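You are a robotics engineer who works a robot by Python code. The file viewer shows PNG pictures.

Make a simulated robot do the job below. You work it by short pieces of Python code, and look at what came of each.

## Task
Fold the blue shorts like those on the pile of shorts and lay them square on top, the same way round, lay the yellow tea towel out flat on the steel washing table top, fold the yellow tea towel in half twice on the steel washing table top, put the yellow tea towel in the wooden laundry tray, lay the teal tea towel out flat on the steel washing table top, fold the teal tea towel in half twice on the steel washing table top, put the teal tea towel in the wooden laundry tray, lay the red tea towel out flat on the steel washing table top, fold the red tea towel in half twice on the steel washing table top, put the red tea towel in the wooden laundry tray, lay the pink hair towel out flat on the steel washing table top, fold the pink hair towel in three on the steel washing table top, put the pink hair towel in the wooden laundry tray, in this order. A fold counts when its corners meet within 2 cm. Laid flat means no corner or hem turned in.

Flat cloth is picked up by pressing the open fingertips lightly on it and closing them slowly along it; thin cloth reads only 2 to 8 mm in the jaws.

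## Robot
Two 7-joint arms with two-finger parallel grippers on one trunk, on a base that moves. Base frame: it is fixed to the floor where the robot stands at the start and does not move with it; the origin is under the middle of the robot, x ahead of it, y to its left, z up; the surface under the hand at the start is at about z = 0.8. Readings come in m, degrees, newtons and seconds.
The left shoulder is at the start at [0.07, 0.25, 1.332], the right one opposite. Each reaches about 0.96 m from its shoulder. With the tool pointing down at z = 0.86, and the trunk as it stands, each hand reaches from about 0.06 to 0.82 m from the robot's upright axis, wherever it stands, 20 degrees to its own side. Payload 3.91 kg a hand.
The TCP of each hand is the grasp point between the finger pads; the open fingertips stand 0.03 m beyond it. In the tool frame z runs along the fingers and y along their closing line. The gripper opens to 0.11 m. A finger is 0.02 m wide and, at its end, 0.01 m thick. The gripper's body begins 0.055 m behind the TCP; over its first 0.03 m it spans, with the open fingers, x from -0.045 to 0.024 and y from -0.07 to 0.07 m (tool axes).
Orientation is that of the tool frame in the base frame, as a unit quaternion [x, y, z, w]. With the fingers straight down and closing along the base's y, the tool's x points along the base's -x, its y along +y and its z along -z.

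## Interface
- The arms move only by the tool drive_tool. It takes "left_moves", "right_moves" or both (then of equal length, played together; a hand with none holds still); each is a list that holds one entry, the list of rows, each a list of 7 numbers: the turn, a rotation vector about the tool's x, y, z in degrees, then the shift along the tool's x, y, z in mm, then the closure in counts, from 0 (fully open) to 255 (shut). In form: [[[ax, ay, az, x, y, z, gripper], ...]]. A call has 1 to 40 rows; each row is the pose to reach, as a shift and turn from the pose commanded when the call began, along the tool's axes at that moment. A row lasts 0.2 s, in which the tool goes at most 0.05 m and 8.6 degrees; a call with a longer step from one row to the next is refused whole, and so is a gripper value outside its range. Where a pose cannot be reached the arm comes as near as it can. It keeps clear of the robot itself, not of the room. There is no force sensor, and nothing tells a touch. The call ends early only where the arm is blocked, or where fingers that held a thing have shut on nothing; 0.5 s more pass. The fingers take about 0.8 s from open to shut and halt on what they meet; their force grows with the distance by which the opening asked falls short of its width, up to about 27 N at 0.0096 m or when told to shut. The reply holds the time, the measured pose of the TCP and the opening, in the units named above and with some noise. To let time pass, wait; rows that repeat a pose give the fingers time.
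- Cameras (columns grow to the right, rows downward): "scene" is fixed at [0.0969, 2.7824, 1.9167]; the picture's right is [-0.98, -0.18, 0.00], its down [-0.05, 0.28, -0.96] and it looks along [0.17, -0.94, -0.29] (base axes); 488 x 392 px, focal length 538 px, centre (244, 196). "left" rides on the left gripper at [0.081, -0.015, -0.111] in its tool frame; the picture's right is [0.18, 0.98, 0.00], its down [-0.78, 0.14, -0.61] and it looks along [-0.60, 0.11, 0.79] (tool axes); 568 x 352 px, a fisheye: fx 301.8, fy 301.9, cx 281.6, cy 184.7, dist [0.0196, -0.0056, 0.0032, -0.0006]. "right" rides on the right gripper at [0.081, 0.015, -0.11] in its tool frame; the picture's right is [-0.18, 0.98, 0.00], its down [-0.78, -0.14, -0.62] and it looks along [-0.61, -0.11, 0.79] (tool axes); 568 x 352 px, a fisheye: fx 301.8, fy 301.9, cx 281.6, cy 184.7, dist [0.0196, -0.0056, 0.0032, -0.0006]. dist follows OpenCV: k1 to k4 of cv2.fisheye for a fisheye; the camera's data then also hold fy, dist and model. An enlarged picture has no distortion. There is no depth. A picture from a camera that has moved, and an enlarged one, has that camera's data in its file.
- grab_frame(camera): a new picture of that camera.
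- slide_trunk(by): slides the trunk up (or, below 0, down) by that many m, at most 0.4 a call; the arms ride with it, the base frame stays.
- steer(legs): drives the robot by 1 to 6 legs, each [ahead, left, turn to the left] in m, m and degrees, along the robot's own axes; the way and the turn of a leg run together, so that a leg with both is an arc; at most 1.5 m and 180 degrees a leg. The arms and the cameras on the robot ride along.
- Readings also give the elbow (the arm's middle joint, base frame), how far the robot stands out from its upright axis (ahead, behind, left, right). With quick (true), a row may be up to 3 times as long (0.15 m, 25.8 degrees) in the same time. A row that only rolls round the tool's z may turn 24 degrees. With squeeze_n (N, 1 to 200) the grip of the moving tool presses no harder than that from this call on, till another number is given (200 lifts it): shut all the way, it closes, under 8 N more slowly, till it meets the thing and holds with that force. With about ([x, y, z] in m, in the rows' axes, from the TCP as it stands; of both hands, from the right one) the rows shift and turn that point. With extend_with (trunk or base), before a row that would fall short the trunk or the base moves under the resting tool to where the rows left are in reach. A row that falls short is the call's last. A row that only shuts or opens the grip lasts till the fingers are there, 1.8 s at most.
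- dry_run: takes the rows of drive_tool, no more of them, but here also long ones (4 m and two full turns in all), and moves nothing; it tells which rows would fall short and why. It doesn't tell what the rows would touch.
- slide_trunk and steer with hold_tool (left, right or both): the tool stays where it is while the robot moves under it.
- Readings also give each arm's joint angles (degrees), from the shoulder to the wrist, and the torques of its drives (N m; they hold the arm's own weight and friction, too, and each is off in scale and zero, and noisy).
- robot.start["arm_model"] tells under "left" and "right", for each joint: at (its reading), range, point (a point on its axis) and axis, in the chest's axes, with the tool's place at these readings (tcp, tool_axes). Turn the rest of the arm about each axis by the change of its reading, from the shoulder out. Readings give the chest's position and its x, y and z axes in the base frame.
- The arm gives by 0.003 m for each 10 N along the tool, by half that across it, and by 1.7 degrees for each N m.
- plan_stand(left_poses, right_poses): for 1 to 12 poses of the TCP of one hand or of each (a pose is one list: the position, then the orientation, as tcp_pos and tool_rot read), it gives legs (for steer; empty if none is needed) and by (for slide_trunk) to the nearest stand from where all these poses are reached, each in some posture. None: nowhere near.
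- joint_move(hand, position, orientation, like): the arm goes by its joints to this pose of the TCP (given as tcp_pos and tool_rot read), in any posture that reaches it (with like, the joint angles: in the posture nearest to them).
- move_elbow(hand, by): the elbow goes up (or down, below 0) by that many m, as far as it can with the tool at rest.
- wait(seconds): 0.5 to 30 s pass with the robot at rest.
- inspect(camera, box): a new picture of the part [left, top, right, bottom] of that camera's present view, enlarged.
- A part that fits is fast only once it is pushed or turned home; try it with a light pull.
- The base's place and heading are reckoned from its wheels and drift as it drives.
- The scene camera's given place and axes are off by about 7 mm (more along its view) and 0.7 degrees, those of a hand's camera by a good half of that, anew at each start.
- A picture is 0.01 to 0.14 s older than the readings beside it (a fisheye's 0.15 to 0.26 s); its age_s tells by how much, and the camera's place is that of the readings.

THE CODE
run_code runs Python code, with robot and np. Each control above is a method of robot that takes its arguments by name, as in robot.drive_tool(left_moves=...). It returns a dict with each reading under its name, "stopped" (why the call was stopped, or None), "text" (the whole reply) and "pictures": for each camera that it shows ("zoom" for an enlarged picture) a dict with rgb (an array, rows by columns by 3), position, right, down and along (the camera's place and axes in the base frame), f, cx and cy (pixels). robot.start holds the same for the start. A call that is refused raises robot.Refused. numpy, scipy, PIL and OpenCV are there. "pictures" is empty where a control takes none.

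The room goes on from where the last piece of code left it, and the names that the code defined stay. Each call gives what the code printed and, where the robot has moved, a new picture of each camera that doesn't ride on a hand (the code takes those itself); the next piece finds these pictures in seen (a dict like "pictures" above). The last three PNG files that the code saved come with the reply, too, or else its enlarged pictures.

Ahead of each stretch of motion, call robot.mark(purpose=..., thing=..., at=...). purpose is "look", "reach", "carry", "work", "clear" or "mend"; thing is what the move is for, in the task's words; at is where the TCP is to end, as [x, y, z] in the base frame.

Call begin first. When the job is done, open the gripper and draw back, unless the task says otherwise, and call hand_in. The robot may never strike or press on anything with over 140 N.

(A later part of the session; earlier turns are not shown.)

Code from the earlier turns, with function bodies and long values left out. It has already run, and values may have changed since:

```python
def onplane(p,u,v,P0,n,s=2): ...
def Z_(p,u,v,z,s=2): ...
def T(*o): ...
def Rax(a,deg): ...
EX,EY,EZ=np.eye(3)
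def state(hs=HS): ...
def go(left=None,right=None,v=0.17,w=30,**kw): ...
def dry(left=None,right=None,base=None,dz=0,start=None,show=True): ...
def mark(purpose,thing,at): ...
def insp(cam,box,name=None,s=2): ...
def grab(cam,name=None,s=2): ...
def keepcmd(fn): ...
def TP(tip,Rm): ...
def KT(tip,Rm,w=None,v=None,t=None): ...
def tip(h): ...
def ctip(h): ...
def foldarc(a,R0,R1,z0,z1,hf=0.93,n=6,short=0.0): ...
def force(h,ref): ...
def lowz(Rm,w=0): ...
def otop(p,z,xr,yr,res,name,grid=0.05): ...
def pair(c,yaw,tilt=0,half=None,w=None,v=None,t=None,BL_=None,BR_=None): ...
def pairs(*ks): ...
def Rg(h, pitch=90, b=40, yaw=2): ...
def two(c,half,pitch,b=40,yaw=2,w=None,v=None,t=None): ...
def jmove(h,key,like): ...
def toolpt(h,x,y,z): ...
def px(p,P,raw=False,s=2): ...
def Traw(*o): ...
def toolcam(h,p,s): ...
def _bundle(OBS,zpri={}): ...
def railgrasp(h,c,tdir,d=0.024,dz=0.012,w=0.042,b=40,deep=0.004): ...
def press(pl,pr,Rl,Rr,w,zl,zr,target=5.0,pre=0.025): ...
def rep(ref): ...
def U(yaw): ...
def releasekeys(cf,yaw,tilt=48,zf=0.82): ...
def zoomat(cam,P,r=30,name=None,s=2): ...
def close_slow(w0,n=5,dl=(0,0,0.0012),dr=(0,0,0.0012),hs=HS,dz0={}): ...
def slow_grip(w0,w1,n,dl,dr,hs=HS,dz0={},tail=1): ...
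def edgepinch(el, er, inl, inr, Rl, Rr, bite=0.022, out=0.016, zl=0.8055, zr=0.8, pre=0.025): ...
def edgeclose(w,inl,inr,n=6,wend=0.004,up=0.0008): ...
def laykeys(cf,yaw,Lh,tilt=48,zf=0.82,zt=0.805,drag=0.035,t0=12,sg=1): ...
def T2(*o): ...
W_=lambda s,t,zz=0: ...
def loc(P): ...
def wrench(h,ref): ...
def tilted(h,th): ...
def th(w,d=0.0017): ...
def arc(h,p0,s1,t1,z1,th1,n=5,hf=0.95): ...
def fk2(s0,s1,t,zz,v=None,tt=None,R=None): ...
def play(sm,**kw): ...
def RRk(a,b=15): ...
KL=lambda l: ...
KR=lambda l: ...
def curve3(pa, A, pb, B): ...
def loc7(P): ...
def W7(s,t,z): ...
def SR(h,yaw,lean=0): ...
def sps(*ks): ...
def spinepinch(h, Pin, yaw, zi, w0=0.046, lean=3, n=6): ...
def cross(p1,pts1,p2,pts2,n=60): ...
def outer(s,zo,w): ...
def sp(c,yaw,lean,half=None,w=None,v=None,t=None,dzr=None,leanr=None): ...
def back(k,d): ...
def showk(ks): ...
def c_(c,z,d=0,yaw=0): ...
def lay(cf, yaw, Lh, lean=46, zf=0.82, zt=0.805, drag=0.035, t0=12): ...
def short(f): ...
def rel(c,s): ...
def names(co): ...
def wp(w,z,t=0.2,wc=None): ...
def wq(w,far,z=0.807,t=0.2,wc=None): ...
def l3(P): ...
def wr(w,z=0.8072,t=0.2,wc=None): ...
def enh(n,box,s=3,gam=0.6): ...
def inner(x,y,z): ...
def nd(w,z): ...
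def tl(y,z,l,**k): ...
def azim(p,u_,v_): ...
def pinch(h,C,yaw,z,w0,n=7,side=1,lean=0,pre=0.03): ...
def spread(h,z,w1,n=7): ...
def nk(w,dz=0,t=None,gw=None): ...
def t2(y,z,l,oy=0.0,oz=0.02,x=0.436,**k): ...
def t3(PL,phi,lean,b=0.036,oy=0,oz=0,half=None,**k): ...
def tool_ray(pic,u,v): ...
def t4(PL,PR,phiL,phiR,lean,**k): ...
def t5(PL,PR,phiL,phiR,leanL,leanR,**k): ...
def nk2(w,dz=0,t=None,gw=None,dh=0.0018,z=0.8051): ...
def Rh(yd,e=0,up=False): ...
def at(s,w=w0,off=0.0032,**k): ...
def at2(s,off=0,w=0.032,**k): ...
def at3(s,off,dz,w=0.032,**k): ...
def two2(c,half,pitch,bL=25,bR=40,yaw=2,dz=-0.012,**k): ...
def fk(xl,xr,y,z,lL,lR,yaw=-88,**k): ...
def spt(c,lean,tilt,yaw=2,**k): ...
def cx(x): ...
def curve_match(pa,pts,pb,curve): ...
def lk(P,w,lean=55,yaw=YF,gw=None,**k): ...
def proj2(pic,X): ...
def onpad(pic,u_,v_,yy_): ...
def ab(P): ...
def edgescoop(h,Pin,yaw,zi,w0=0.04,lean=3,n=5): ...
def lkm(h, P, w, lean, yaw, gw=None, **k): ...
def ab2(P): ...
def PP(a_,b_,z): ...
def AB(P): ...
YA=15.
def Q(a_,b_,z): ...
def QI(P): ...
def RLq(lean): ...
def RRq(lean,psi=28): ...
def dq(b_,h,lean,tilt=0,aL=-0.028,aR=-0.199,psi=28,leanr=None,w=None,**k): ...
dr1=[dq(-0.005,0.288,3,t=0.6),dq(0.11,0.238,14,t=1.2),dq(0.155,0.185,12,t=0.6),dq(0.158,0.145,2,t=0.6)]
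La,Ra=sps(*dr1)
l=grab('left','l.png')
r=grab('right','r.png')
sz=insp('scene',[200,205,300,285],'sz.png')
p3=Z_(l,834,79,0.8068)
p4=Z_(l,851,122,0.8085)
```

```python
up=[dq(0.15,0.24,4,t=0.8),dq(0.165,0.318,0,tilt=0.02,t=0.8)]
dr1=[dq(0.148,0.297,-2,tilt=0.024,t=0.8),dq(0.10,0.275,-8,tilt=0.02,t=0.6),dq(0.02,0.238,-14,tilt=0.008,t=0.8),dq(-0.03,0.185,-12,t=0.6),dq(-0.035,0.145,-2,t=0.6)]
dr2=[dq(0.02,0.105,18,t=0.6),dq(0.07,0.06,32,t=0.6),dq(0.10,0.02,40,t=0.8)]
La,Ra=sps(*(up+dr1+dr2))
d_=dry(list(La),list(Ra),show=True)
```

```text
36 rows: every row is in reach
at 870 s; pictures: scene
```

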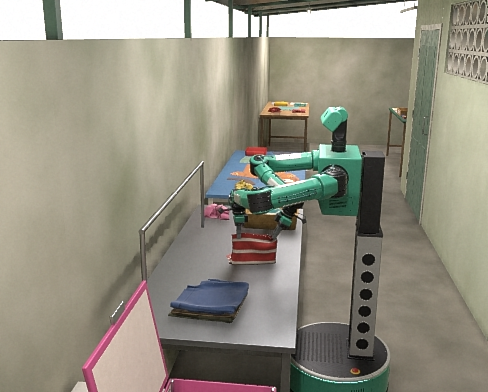

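```python
La,Ra=sps(*(up+dr1))
mark('mend','red tea towel',Q(-0.028,-0.035,0.951))
r_=go(list(La),list(Ra))
state()
l=grab('left','l.png'); r=grab('right','r.png')
sz=insp('scene',[200,205,300,285],'sz.png')
```

```text
left p [0.5572 0.1075 0.9814] dev mm [-0.1 -0.4  0.4] rot 0.2 w 0.0027 q [  87.   11. -101.   87.   88.  -80.  -90.] elb [0.45 0.44 1.25]
right p [0.3778 0.0635 0.9676] dev mm [0.1 0.5 0.1] rot 0.3 w 0.0027 q [  82.   31. -112.  138.   38.  -82.  103.] elb [ 0.42 -0.31  1.22]
t 875.6 chest [0.0002, 0.1192, 1.2744] base [-0.0049, 0.1216, 1.0]
at 876 s; pictures: scene, l.png, r.png, sz.png
```

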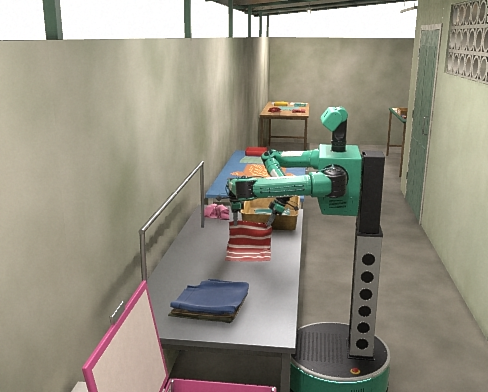

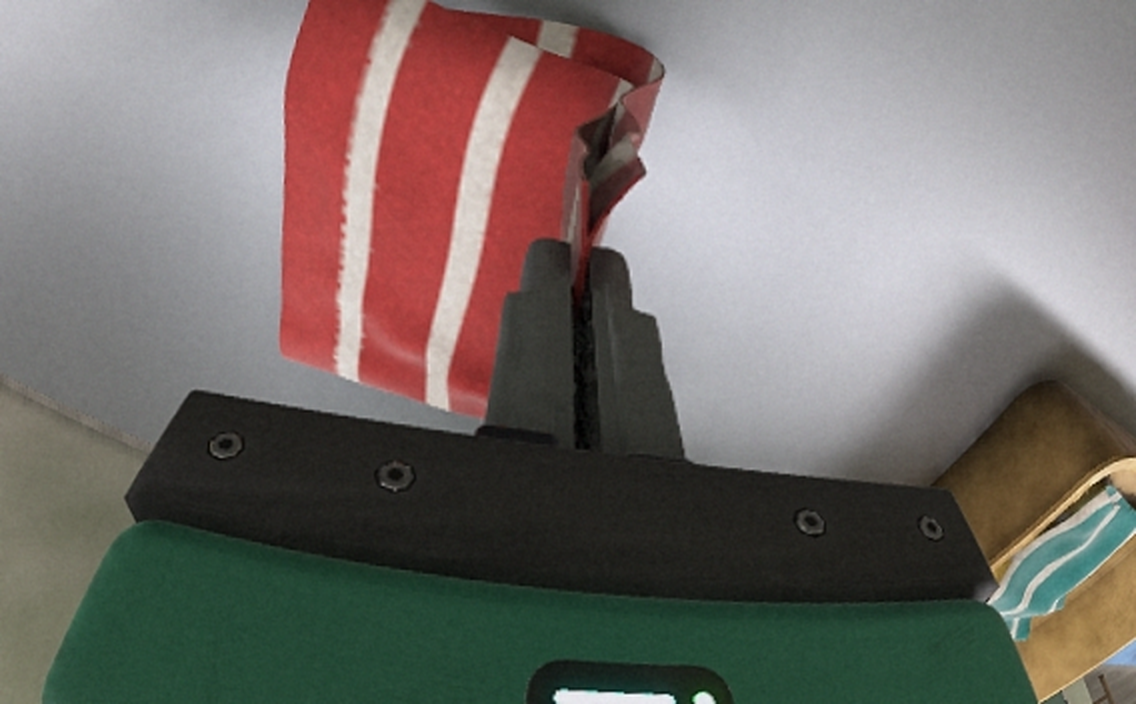

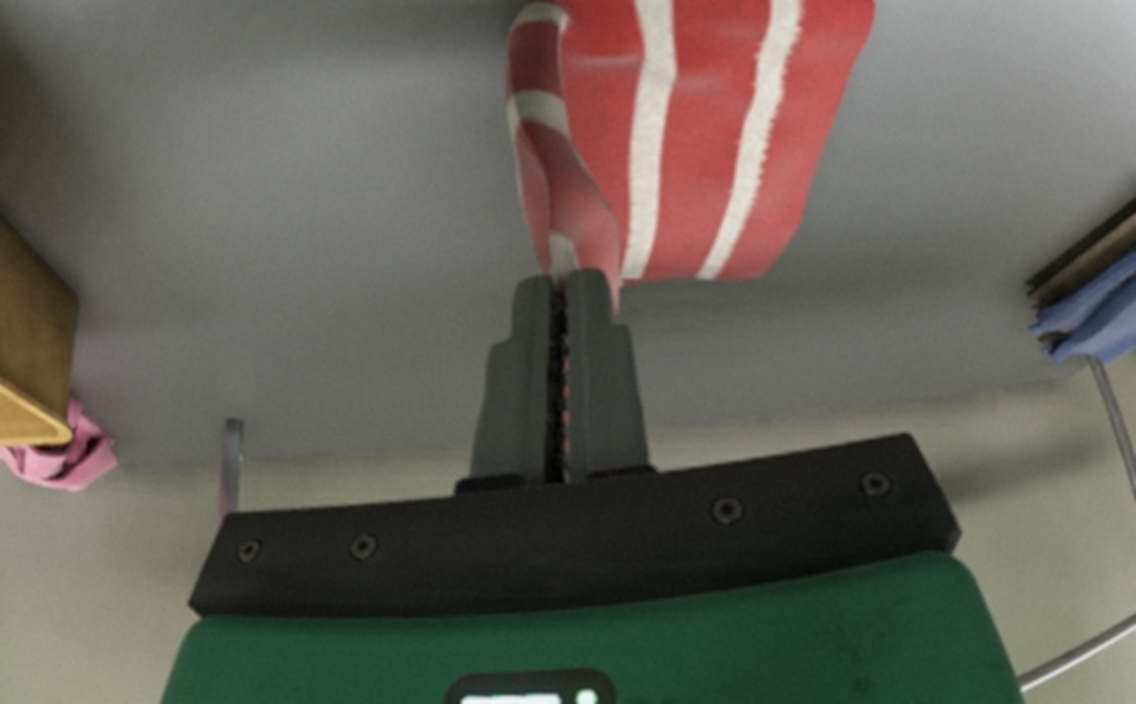

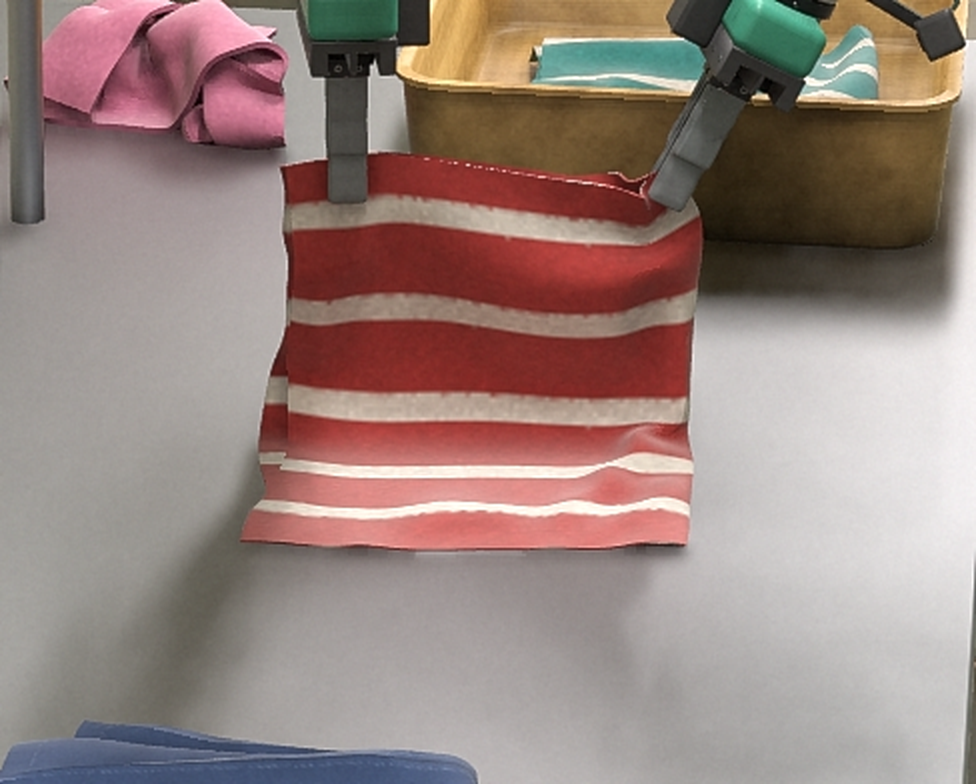

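```python
for nm,uv,z in [('L4 s2b',(578,27),0.8065),('L4 s2a',(542,20),0.8065),('L4 hem',(480,13),0.8065),('cross',(430,3),0.807),('L3 s2b',(543,50),0.808),('L3 s2a',(510,37),0.808),('L3 hem',(470,20),0.808),('L3 s1b',(425,2),0.808),('L3 s1a',(388,0),0.808),('L3 edge',(310,0),0.808),('L3 edge',(286,75),0.808),('closed',(281,354),0.808),('L4 bend',(640,50),0.8065),('L3 bend',(600,68),0.808)]:
    print(nm,QI(Z_(l,*uv,z)))
print('L3 corner r',QI(Z_(r,765,275,0.802)),'scene',QI(Z_(sz,241,541,0.803)),QI(Z_(sz,690,545,0.803)), QI(T((r,765,275),(sz,241,541))[0]))
sz2=insp('scene',[220,245,242,267],'sz2.png')
lz=insp('left',[140,0,340,70],'lz.png')
rz=insp('right',[300,90,420,160],'rz.png')
```

```text
L4 s2b [ 0.0198 -0.0252  0.8065]
L4 s2a [ 0.0202 -0.0089  0.8065]
L4 hem [0.0193 0.0191 0.8065]
cross [0.0215 0.0424 0.807 ]
L3 s2b [ 0.0066 -0.0117  0.808 ]
L3 s2a [0.0103 0.0039 0.808 ]
L3 hem [0.0157 0.0229 0.808 ]
L3 s1b [0.0218 0.0445 0.808 ]
L3 s1a [0.0213 0.062  0.808 ]
L3 edge [0.0194 0.1007 0.808 ]
L3 edge [-0.0184  0.112   0.808 ]
closed [-0.1928  0.1251  0.808 ]
L4 bend [ 0.015  -0.0545  0.8065]
L3 bend [ 0.0031 -0.0384  0.808 ]
L3 corner r [0.0396 0.0976 0.802 ] scene [0.0521 0.0913 0.803 ] [-0.1842  0.1223  0.803 ] [0.0497 0.0981 0.8014]
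at 876 s; pictures: sz2.png, lz.png, rz.png
```

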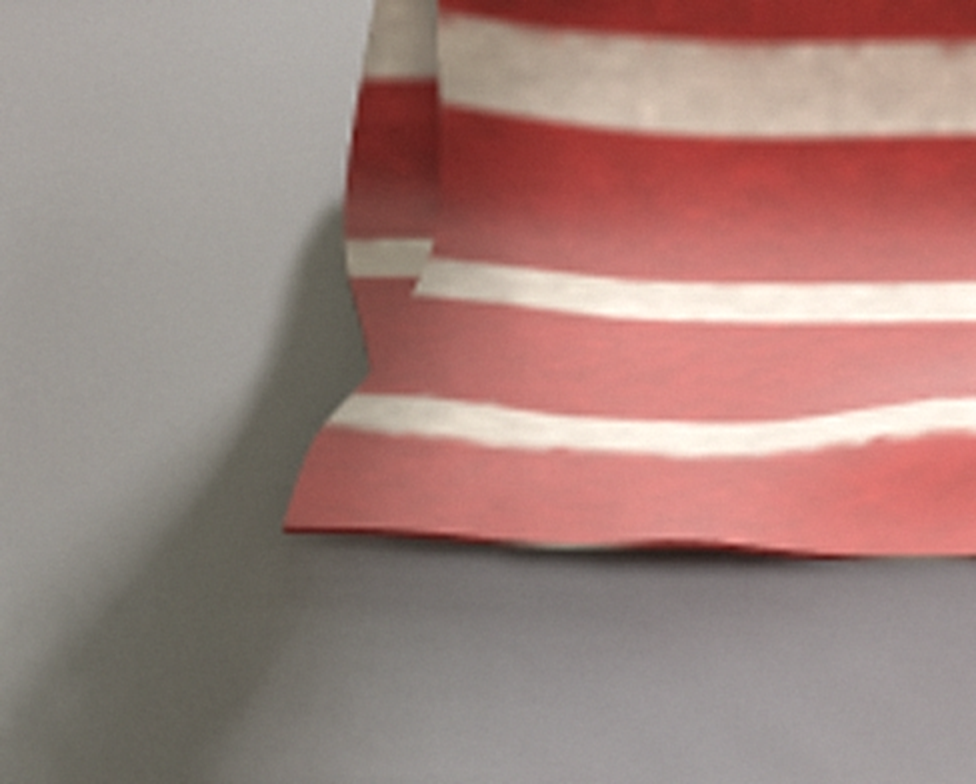

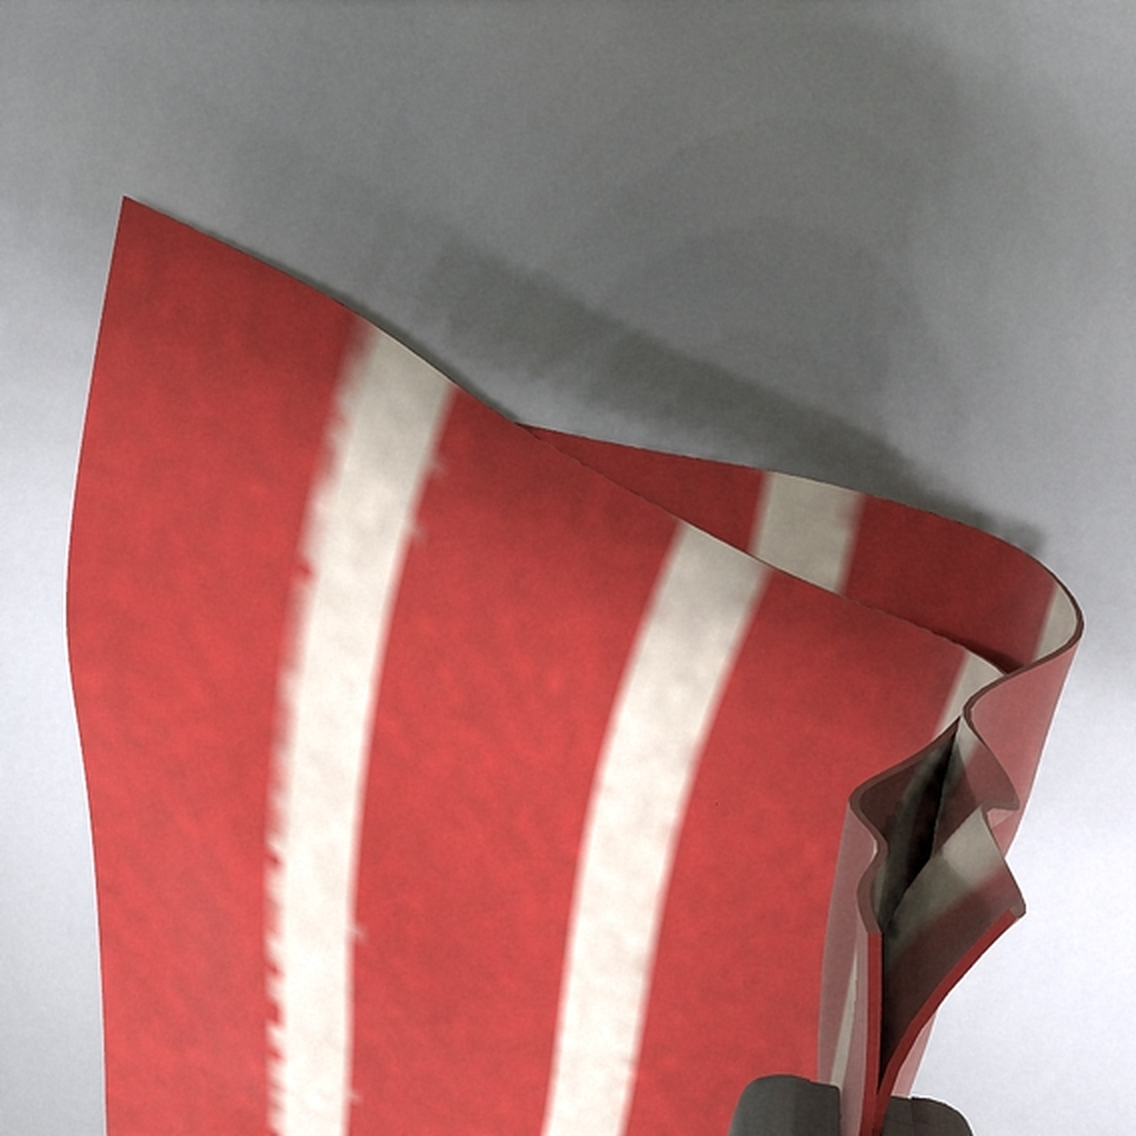

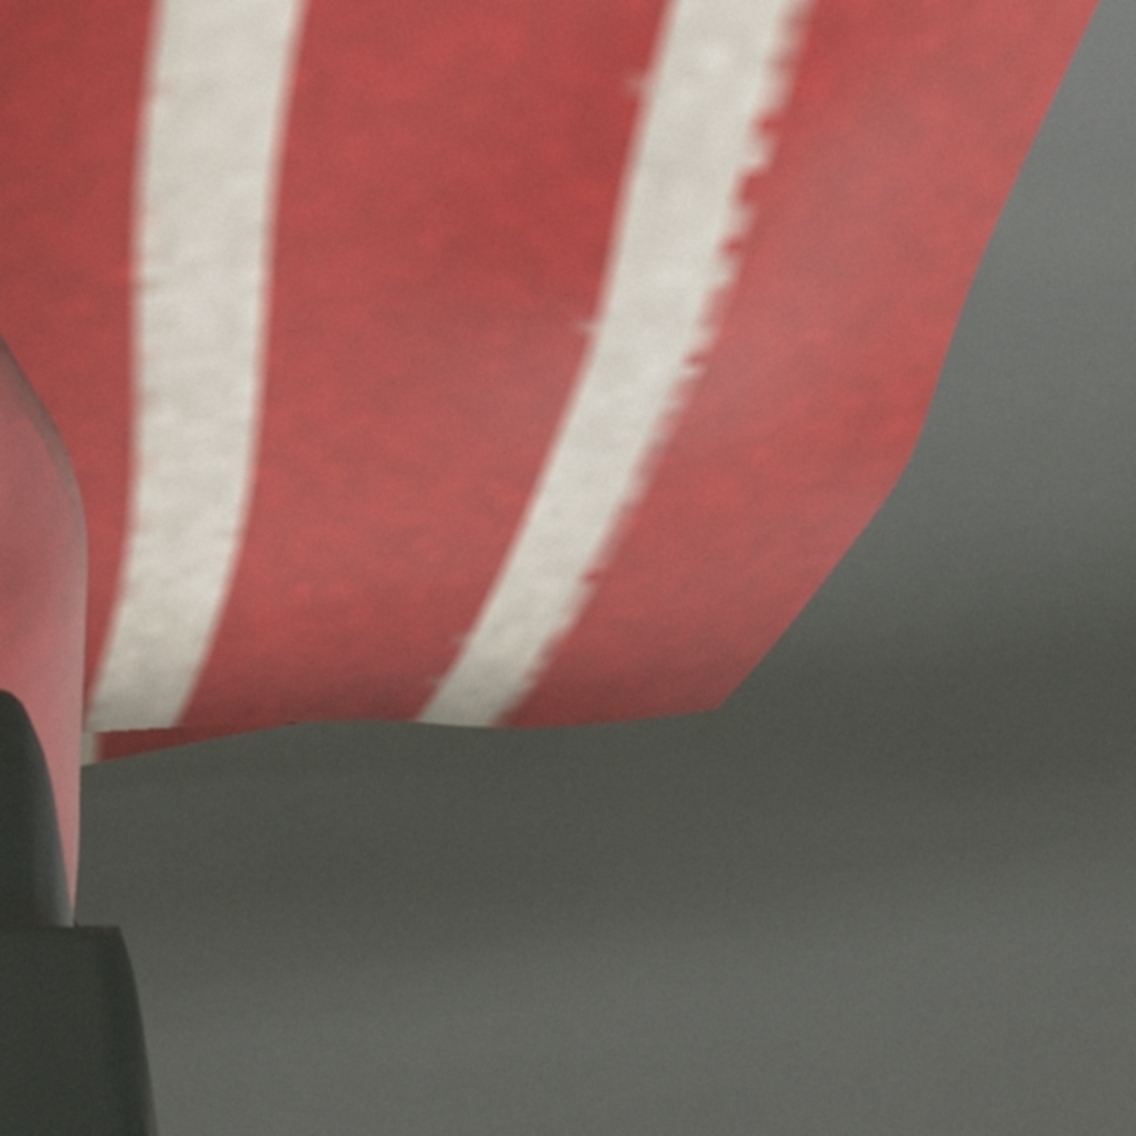

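```python
szo=insp('scene',[205,215,305,290],'tmp.png')
p1=Z_(szo,352,389,0.803); p2=Z_(szo,762,352,0.803); print('L1 edge (open state) chord',np.linalg.norm(p1-p2))
p1=Z_(szo,449,630,0.803); p2=Z_(szo,893,575,0.81); print('L3 edge (open state) chord',np.linalg.norm(p1-p2))
szA=insp('scene',[255,245,277,267],'szA.png')
rzA=insp('right',[380,0,480,50],'rzA.png')
lzA=insp('left',[110,130,210,210],'lzA.png')
print(QI(Z_(lz,124,197,0.807)),QI(Z_(lz,520,425,0.8065)),QI(Z_(lz,768,471,0.8065)),QI(Z_(lz,680,520,0.808)),QI(Z_(lz,863,493,0.8065)),QI(Z_(lz,770,570,0.808)))
print(QI(Z_(sz2,284,532,0.803)))
```

```text
L1 edge (open state) chord 0.2355713144885374
L3 edge (open state) chord 0.22922761479174913
[0.0376 0.0949 0.807 ] [0.0191 0.0325 0.8065] [ 0.0201 -0.0095  0.8065] [0.0105 0.0043 0.808 ] [ 0.0199 -0.0259  0.8065] [ 0.0059 -0.0121  0.808 ]
[0.0524 0.0932 0.803 ]
at 876 s; pictures: szA.png, rzA.png, lzA.png
```

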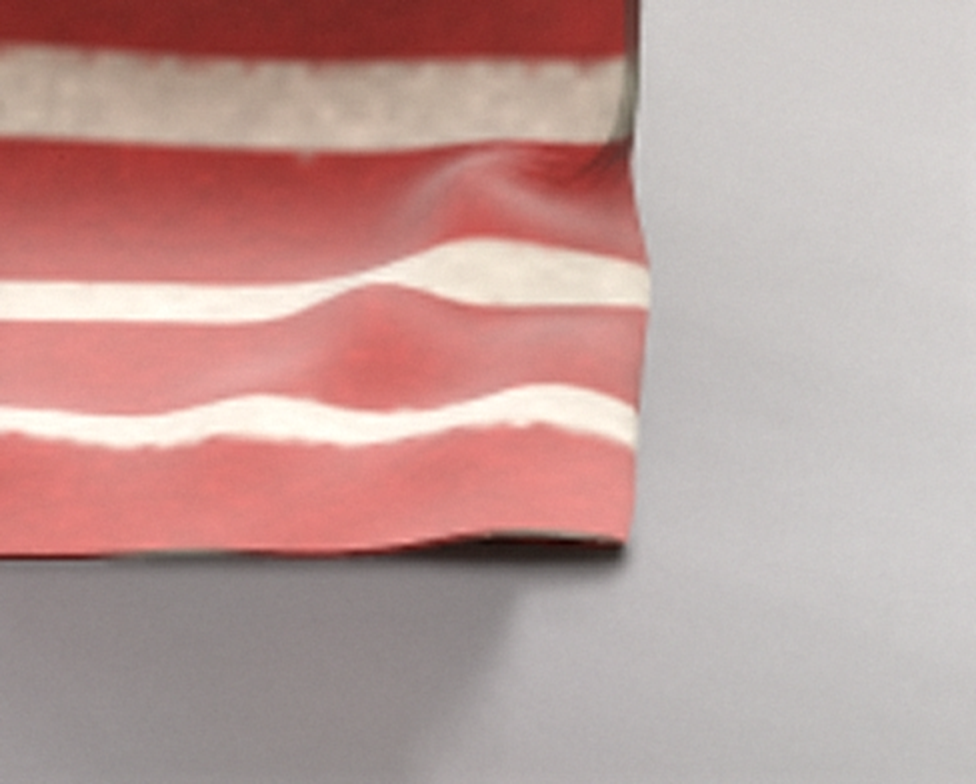

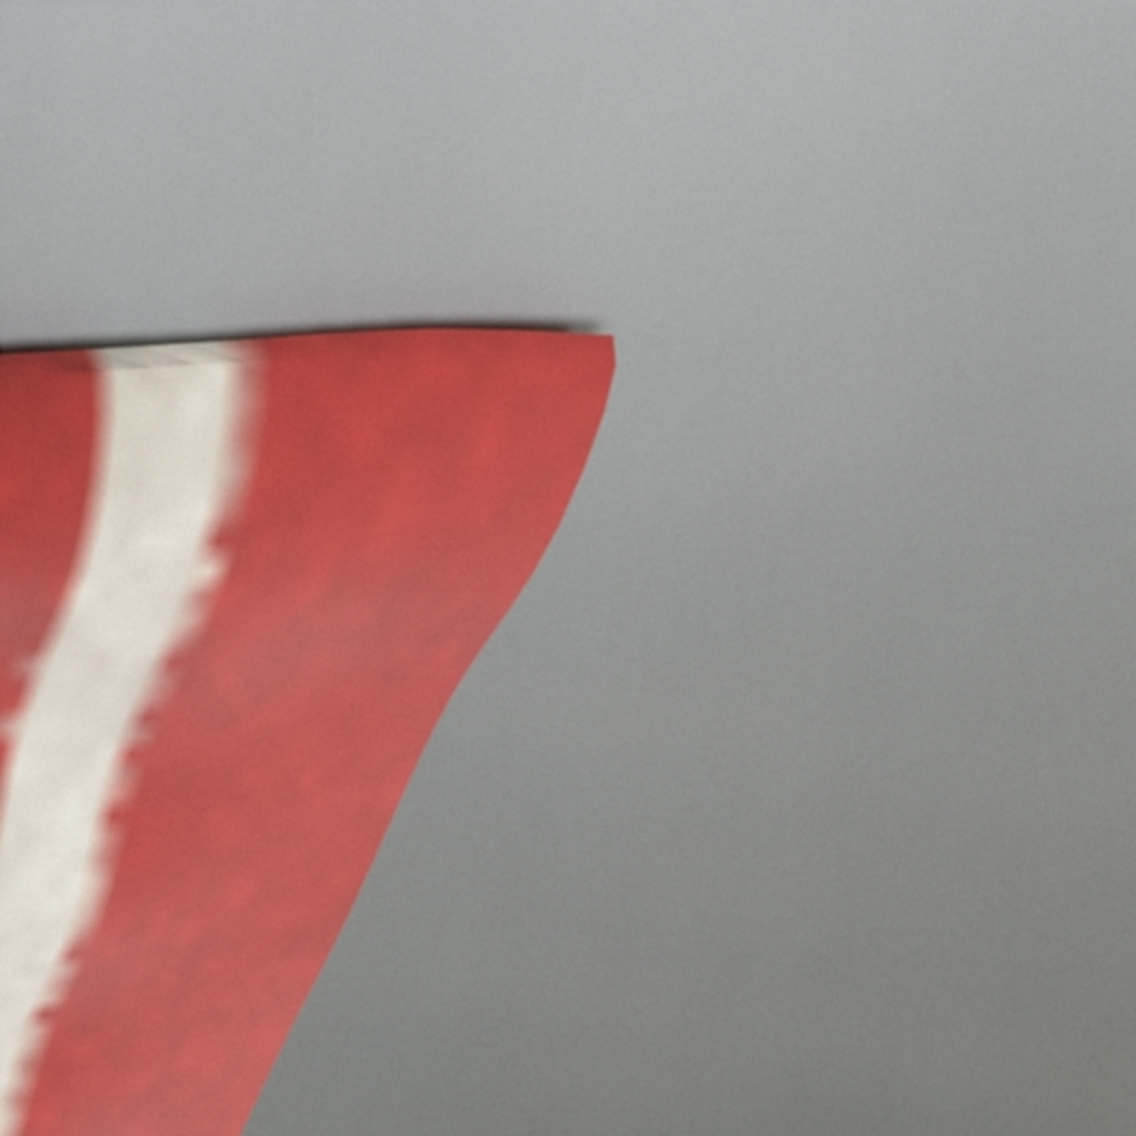

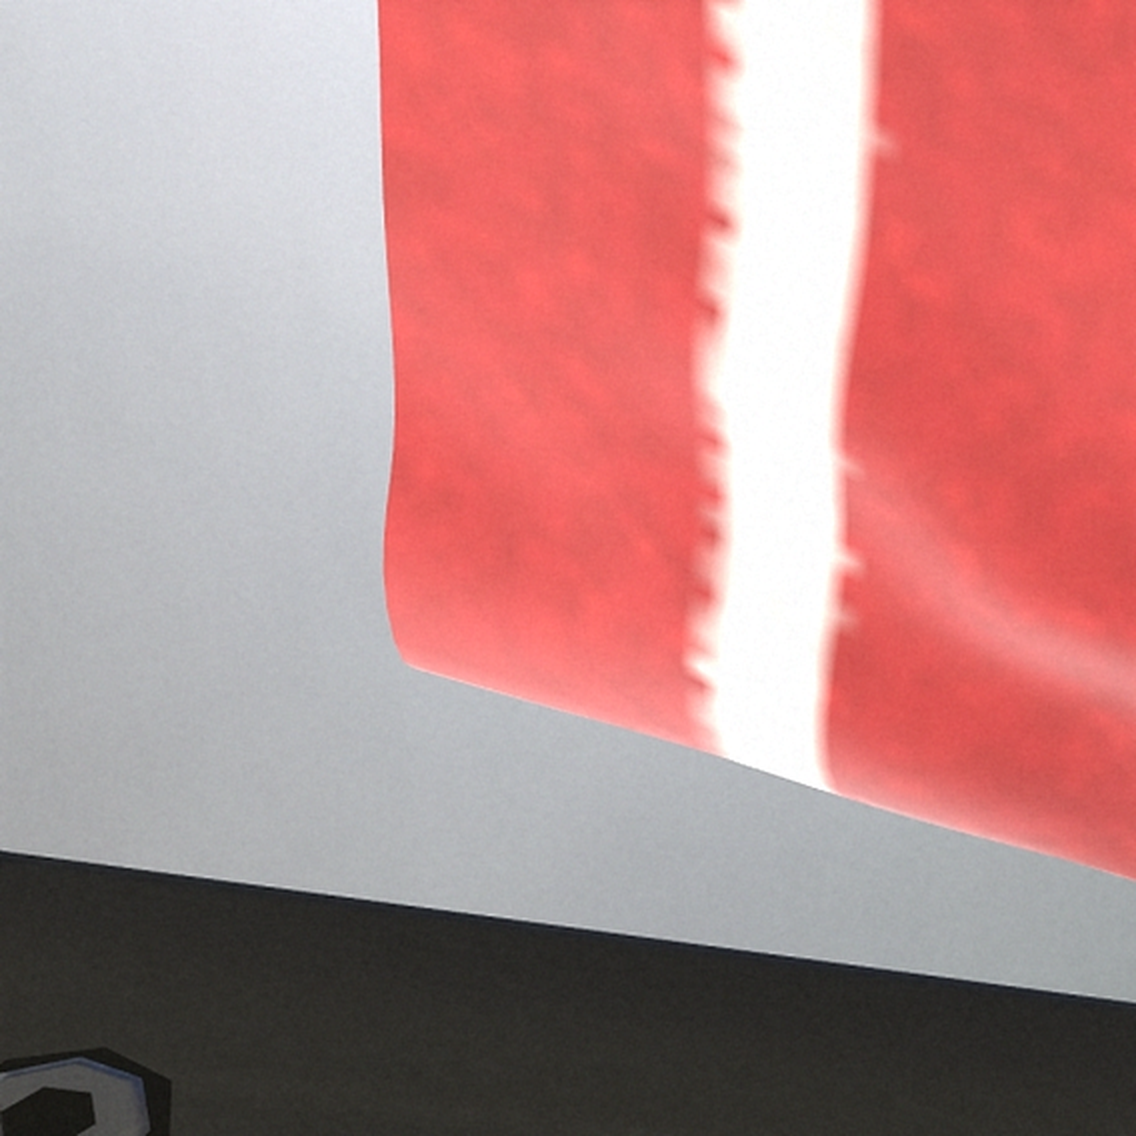

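```python
from PIL import Image
import cv2
acc=[]
for i in range(6):
    z_=robot.inspect(camera='left',box=[150,0,230,30])['pictures']['zoom']; acc.append(z_['rgb'].astype(float))
A_=np.mean(acc,0); print(A_.shape)
g_=cv2.GaussianBlur(A_[:,:,0],(0,0),2.0); m_=(A_[:,:,0]-A_[:,:,1])>50
lo,hi=np.percentile(g_[m_],[2,98]); im=np.clip((g_-lo)/(hi-lo),0,1)*255
Image.fromarray(im.astype(np.uint8)).resize((1136,1136*im.shape[0]//im.shape[1])).save('e.png')
Image.fromarray(A_.astype(np.uint8)).resize((1136,1136*im.shape[0]//im.shape[1])).save('e0.png')
sz3=insp('scene',[221,252,237,264],'sz3.png')
```

```text
(568, 568, 3)
at 876 s; pictures: e.png, e0.png, sz3.png
```

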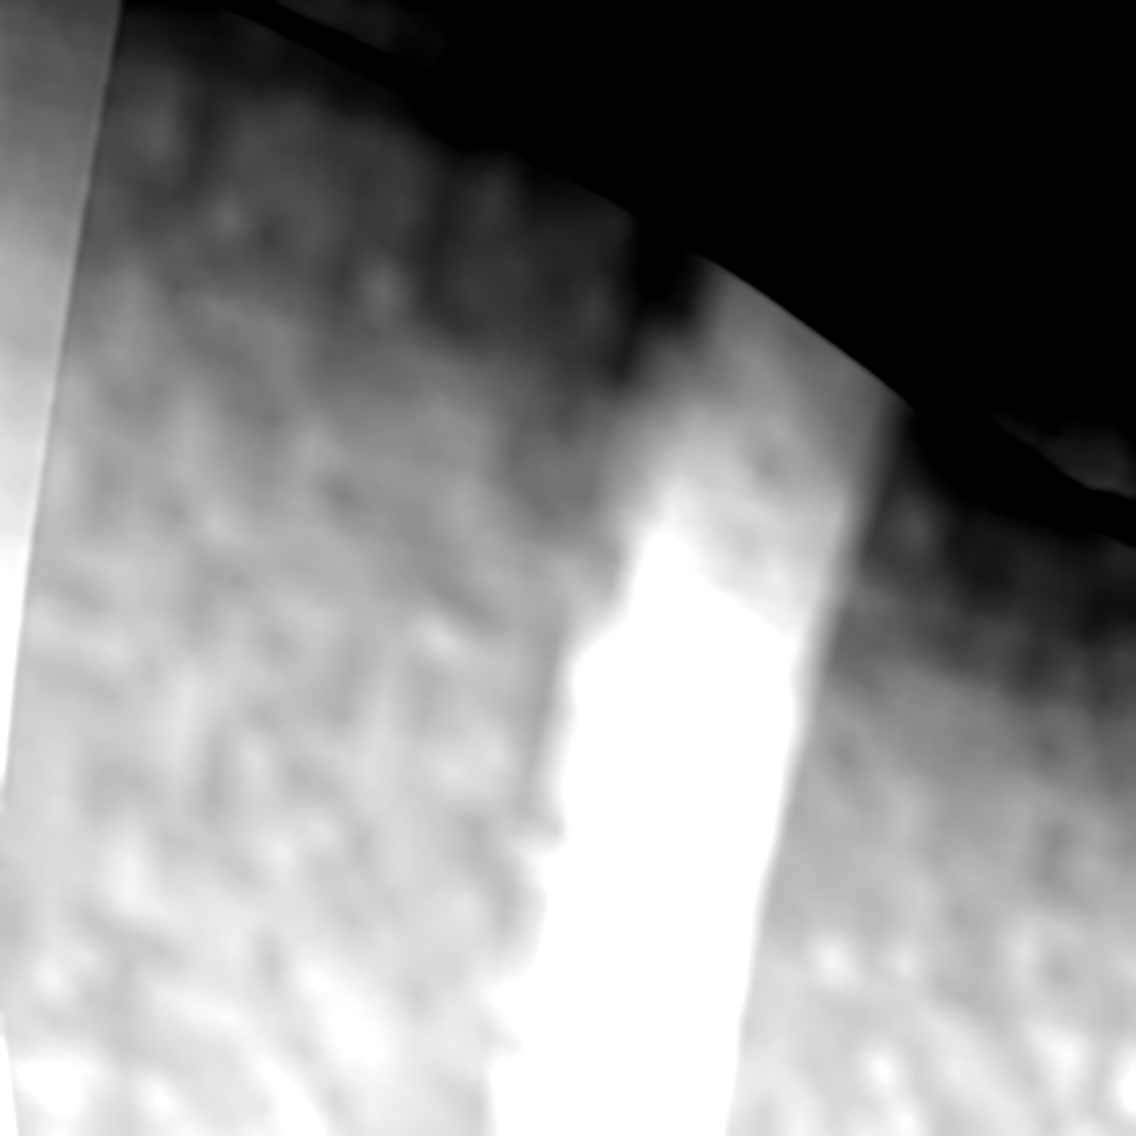

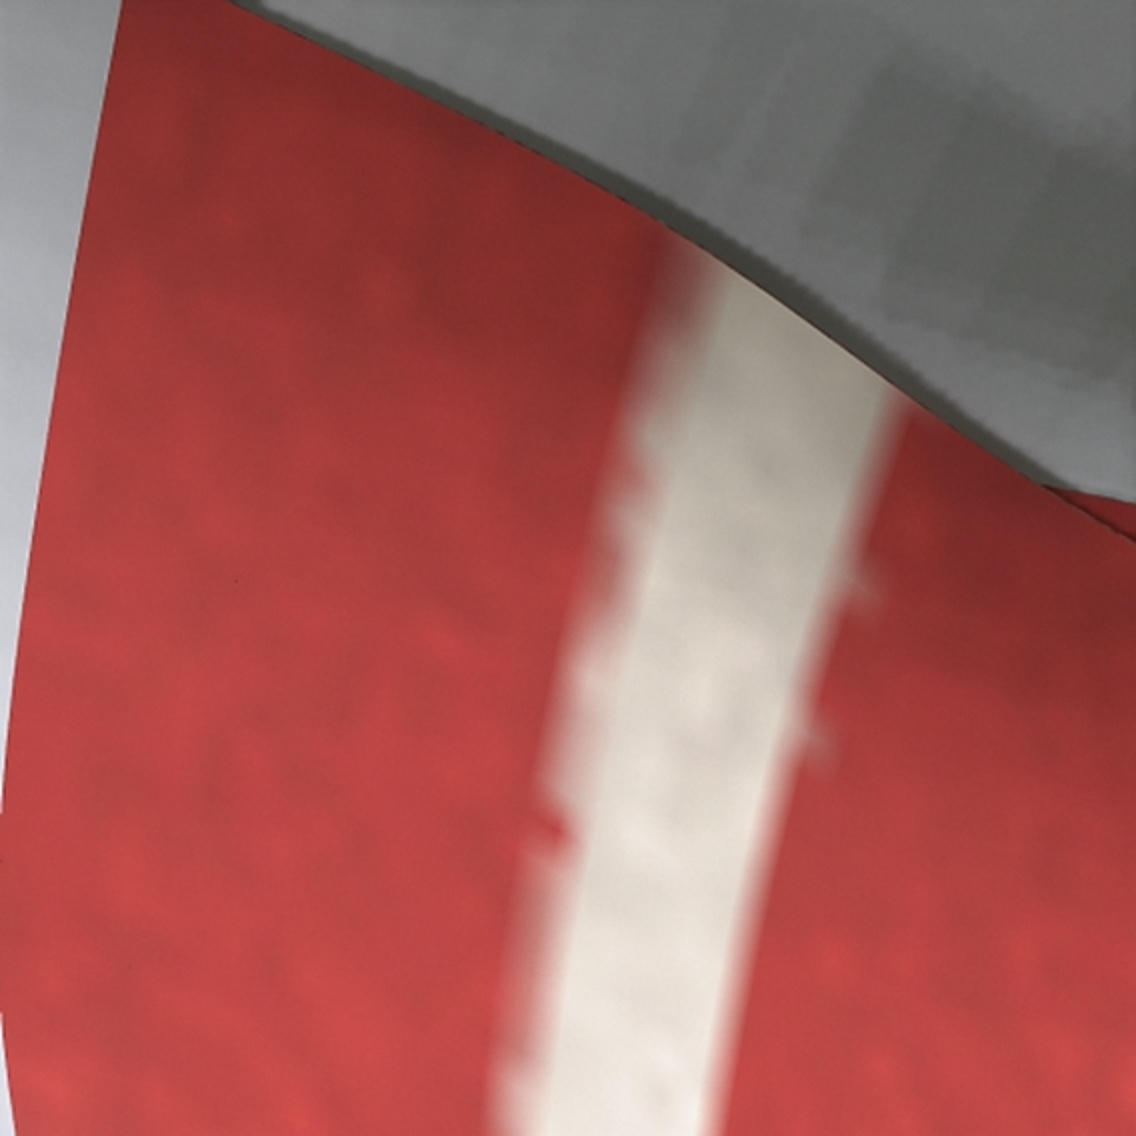

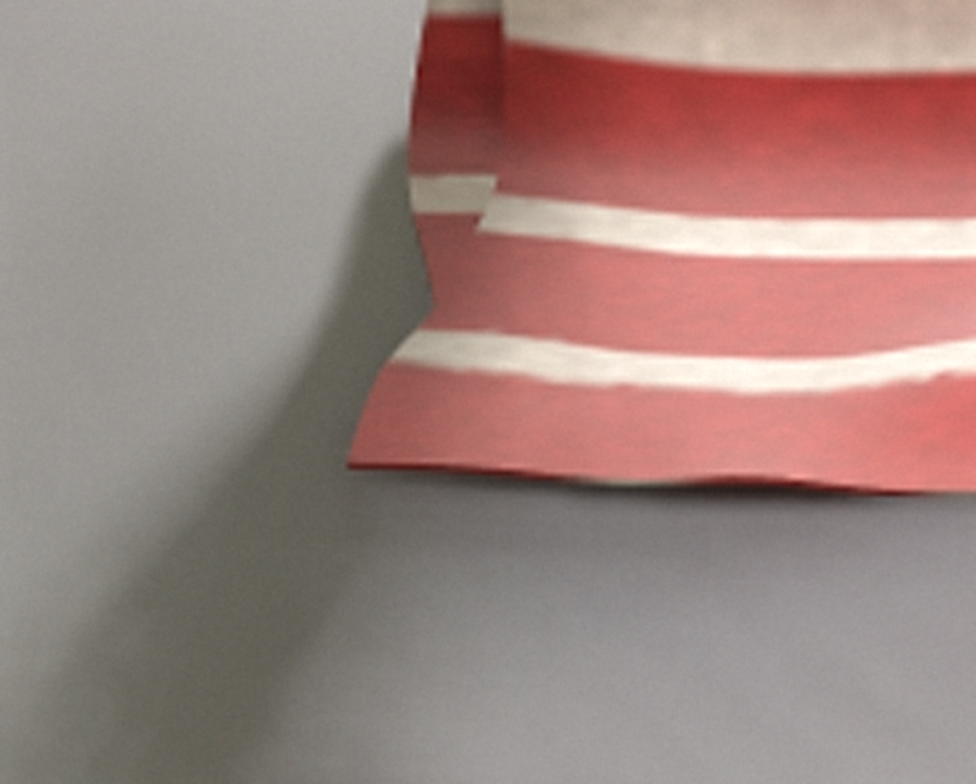

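```python
def dq2(aL,bL,h,lean,dy,psi=28,leanr=None,half=0.173,w=None,**k):
    Rz=Rax(EZ,dy); PL=Q(aL,bL,0.806+h); PR=PL-half*U(YA+dy)+(-0.010)*EZ+0.002*U(YA+90)
    return (KT(PL,Rz@RLq(lean),w=w,**k),KT(PR,Rz@RRq(lean if leanr is None else leanr,psi),w=w,**k))
dr2=[dq2(-0.015,-0.002,0.117,16,-4,half=0.171,t=0.8),dq2(-0.005,0.039,0.08,28,-6.5,half=0.172,t=0.6),dq2(-0.002,0.061,0.046,37,-7.2,t=0.6),dq2(-0.002,0.067,0.022,41,-7.2,leanr=39,t=0.6)]
La,Ra=sps(*dr2)
d_=dry(list(La),list(Ra),show=True)
if 'every row' in d_['text']:
    mark('work','red tea towel',Q(-0.002,0.067,0.828))
    r_=go(list(La),list(Ra))
    state()
    l=grab('left','l.png'); r=grab('right','r.png')
    sz=insp('scene',[205,225,295,290],'sz.png')
```

```text
13 rows: every row is in reach
left p [0.5526 0.2332 0.8511] dev mm [-0.4 -0.5  0.5] rot 0.1 w 0.0027 q [  62.   41.  -92.   93.   96.  -38. -136.] elb [0.33 0.62 1.12]
right p [0.3671 0.2093 0.8389] dev mm [-0.5  2.1  0.3] rot 0.4 w 0.0027 q [  73.  -17. -126.   93.   57. -107.  105.] elb [0.43 0.01 1.15]
t 879.5 chest [-0.0005, 0.1215, 1.2734] base [-0.0049, 0.1216, 1.0]
at 880 s; pictures: scene, l.png, r.png, sz.png
```

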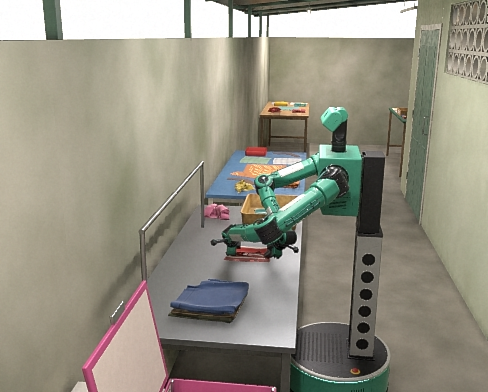

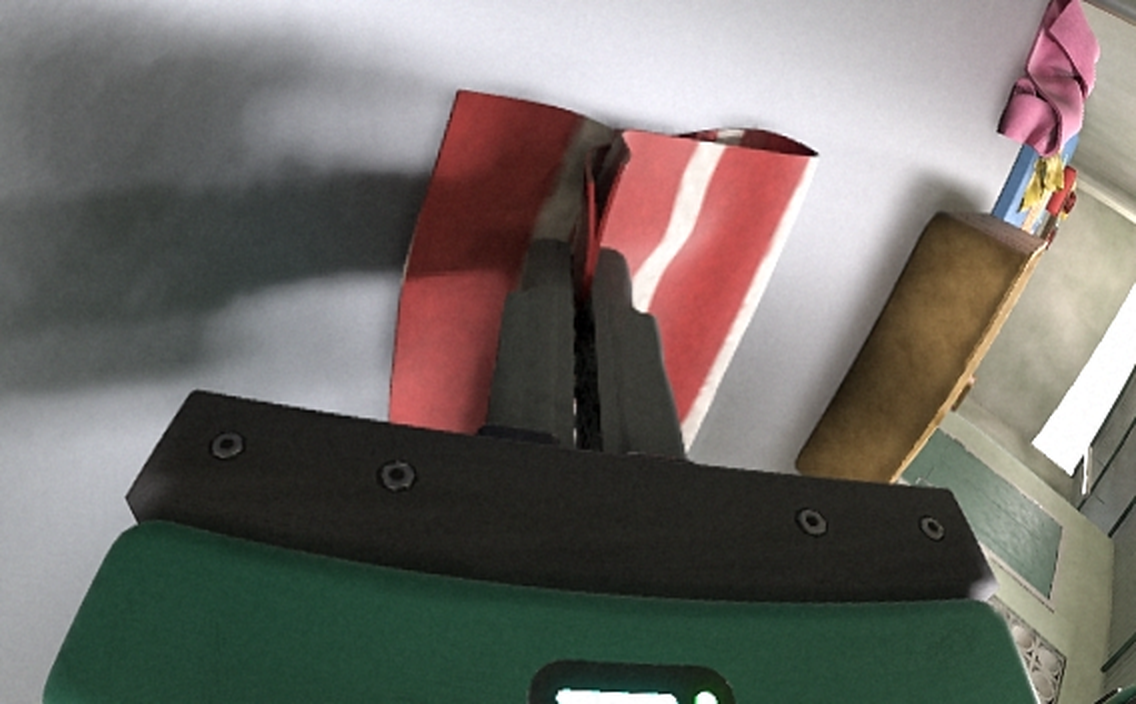

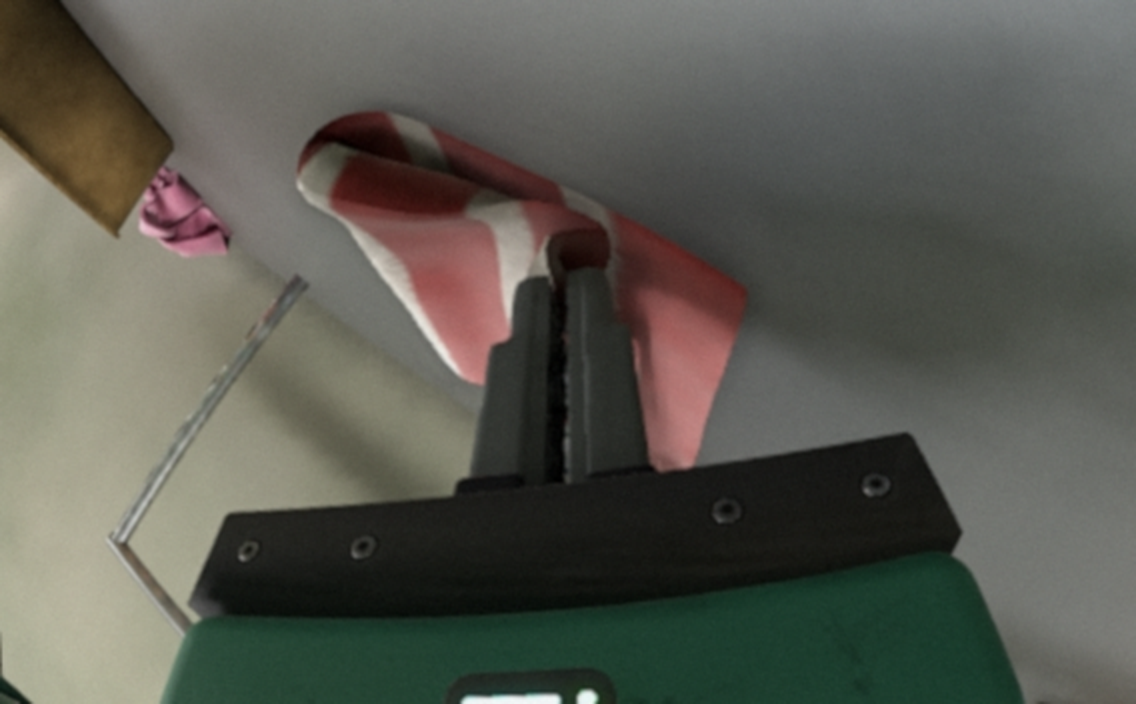

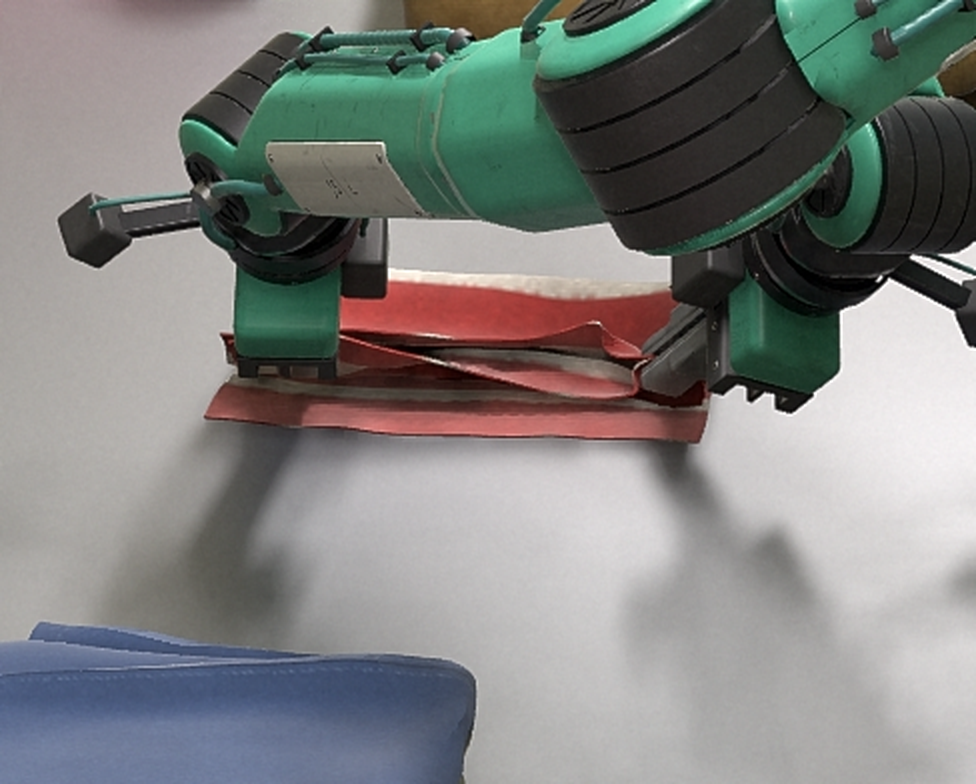

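```python
for nm,uv,z in [('L3 corner',(458,90),0.807),('L3 edge',(408,255),0.808),('L3 edge',(390,420),0.807),('L3 s5',(582,118),0.808),('L3 s5b',(615,128),0.808),('spine',(818,155),0.825),('held L2',(590,150),0.84),('held L1',(625,133),0.84),('L1 s2',(700,141),0.825),('L1 s2',(726,145),0.825),('L4 s4',(718,130),0.8065)]:
    print(nm,QI(Z_(l,*uv,z)))
for nm,uv,z in [('A',(748,293),0.802),('A s5',(606,208),0.802),('A s4',(430,128),0.802)]:
    print(nm,QI(Z_(r,*uv,z)))
print(QI(Z_(sz,205,417,0.803)),QI(Z_(sz,700,442,0.803)))
print(QI(ctip('left')),QI(ctip('right')))
lz=insp('left',[215,30,365,170],'lz.png')
rz=insp('right',[230,70,390,200],'rz.png')
sz2=insp('scene',[220,245,278,270],'sz2.png')
```

```text
L3 corner [0.0429 0.0881 0.807 ]
L3 edge [0.0045 0.1035 0.808 ]
L3 edge [-0.0486  0.1144  0.807 ]
L3 s5 [0.0299 0.0499 0.808 ]
L3 s5b [0.0249 0.0365 0.808 ]
spine [ 0.007  -0.0664  0.825 ]
held L2 [0.0371 0.0771 0.84  ]
held L1 [0.0393 0.0674 0.84  ]
L1 s2 [0.0242 0.0182 0.825 ]
L1 s2 [0.0209 0.0039 0.825 ]
L4 s4 [ 0.0162 -0.018   0.8065]
A [-0.1875  0.1406  0.802 ]
A s5 [-0.2001  0.1028  0.802 ]
A s4 [-0.2117  0.0452  0.802 ]
[0.0558 0.085  0.803 ] [-0.1754  0.1401  0.803 ]
[-0.002  0.067  0.828] [-0.1736  0.0907  0.818 ]
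at 880 s; pictures: lz.png, rz.png, sz2.png
```

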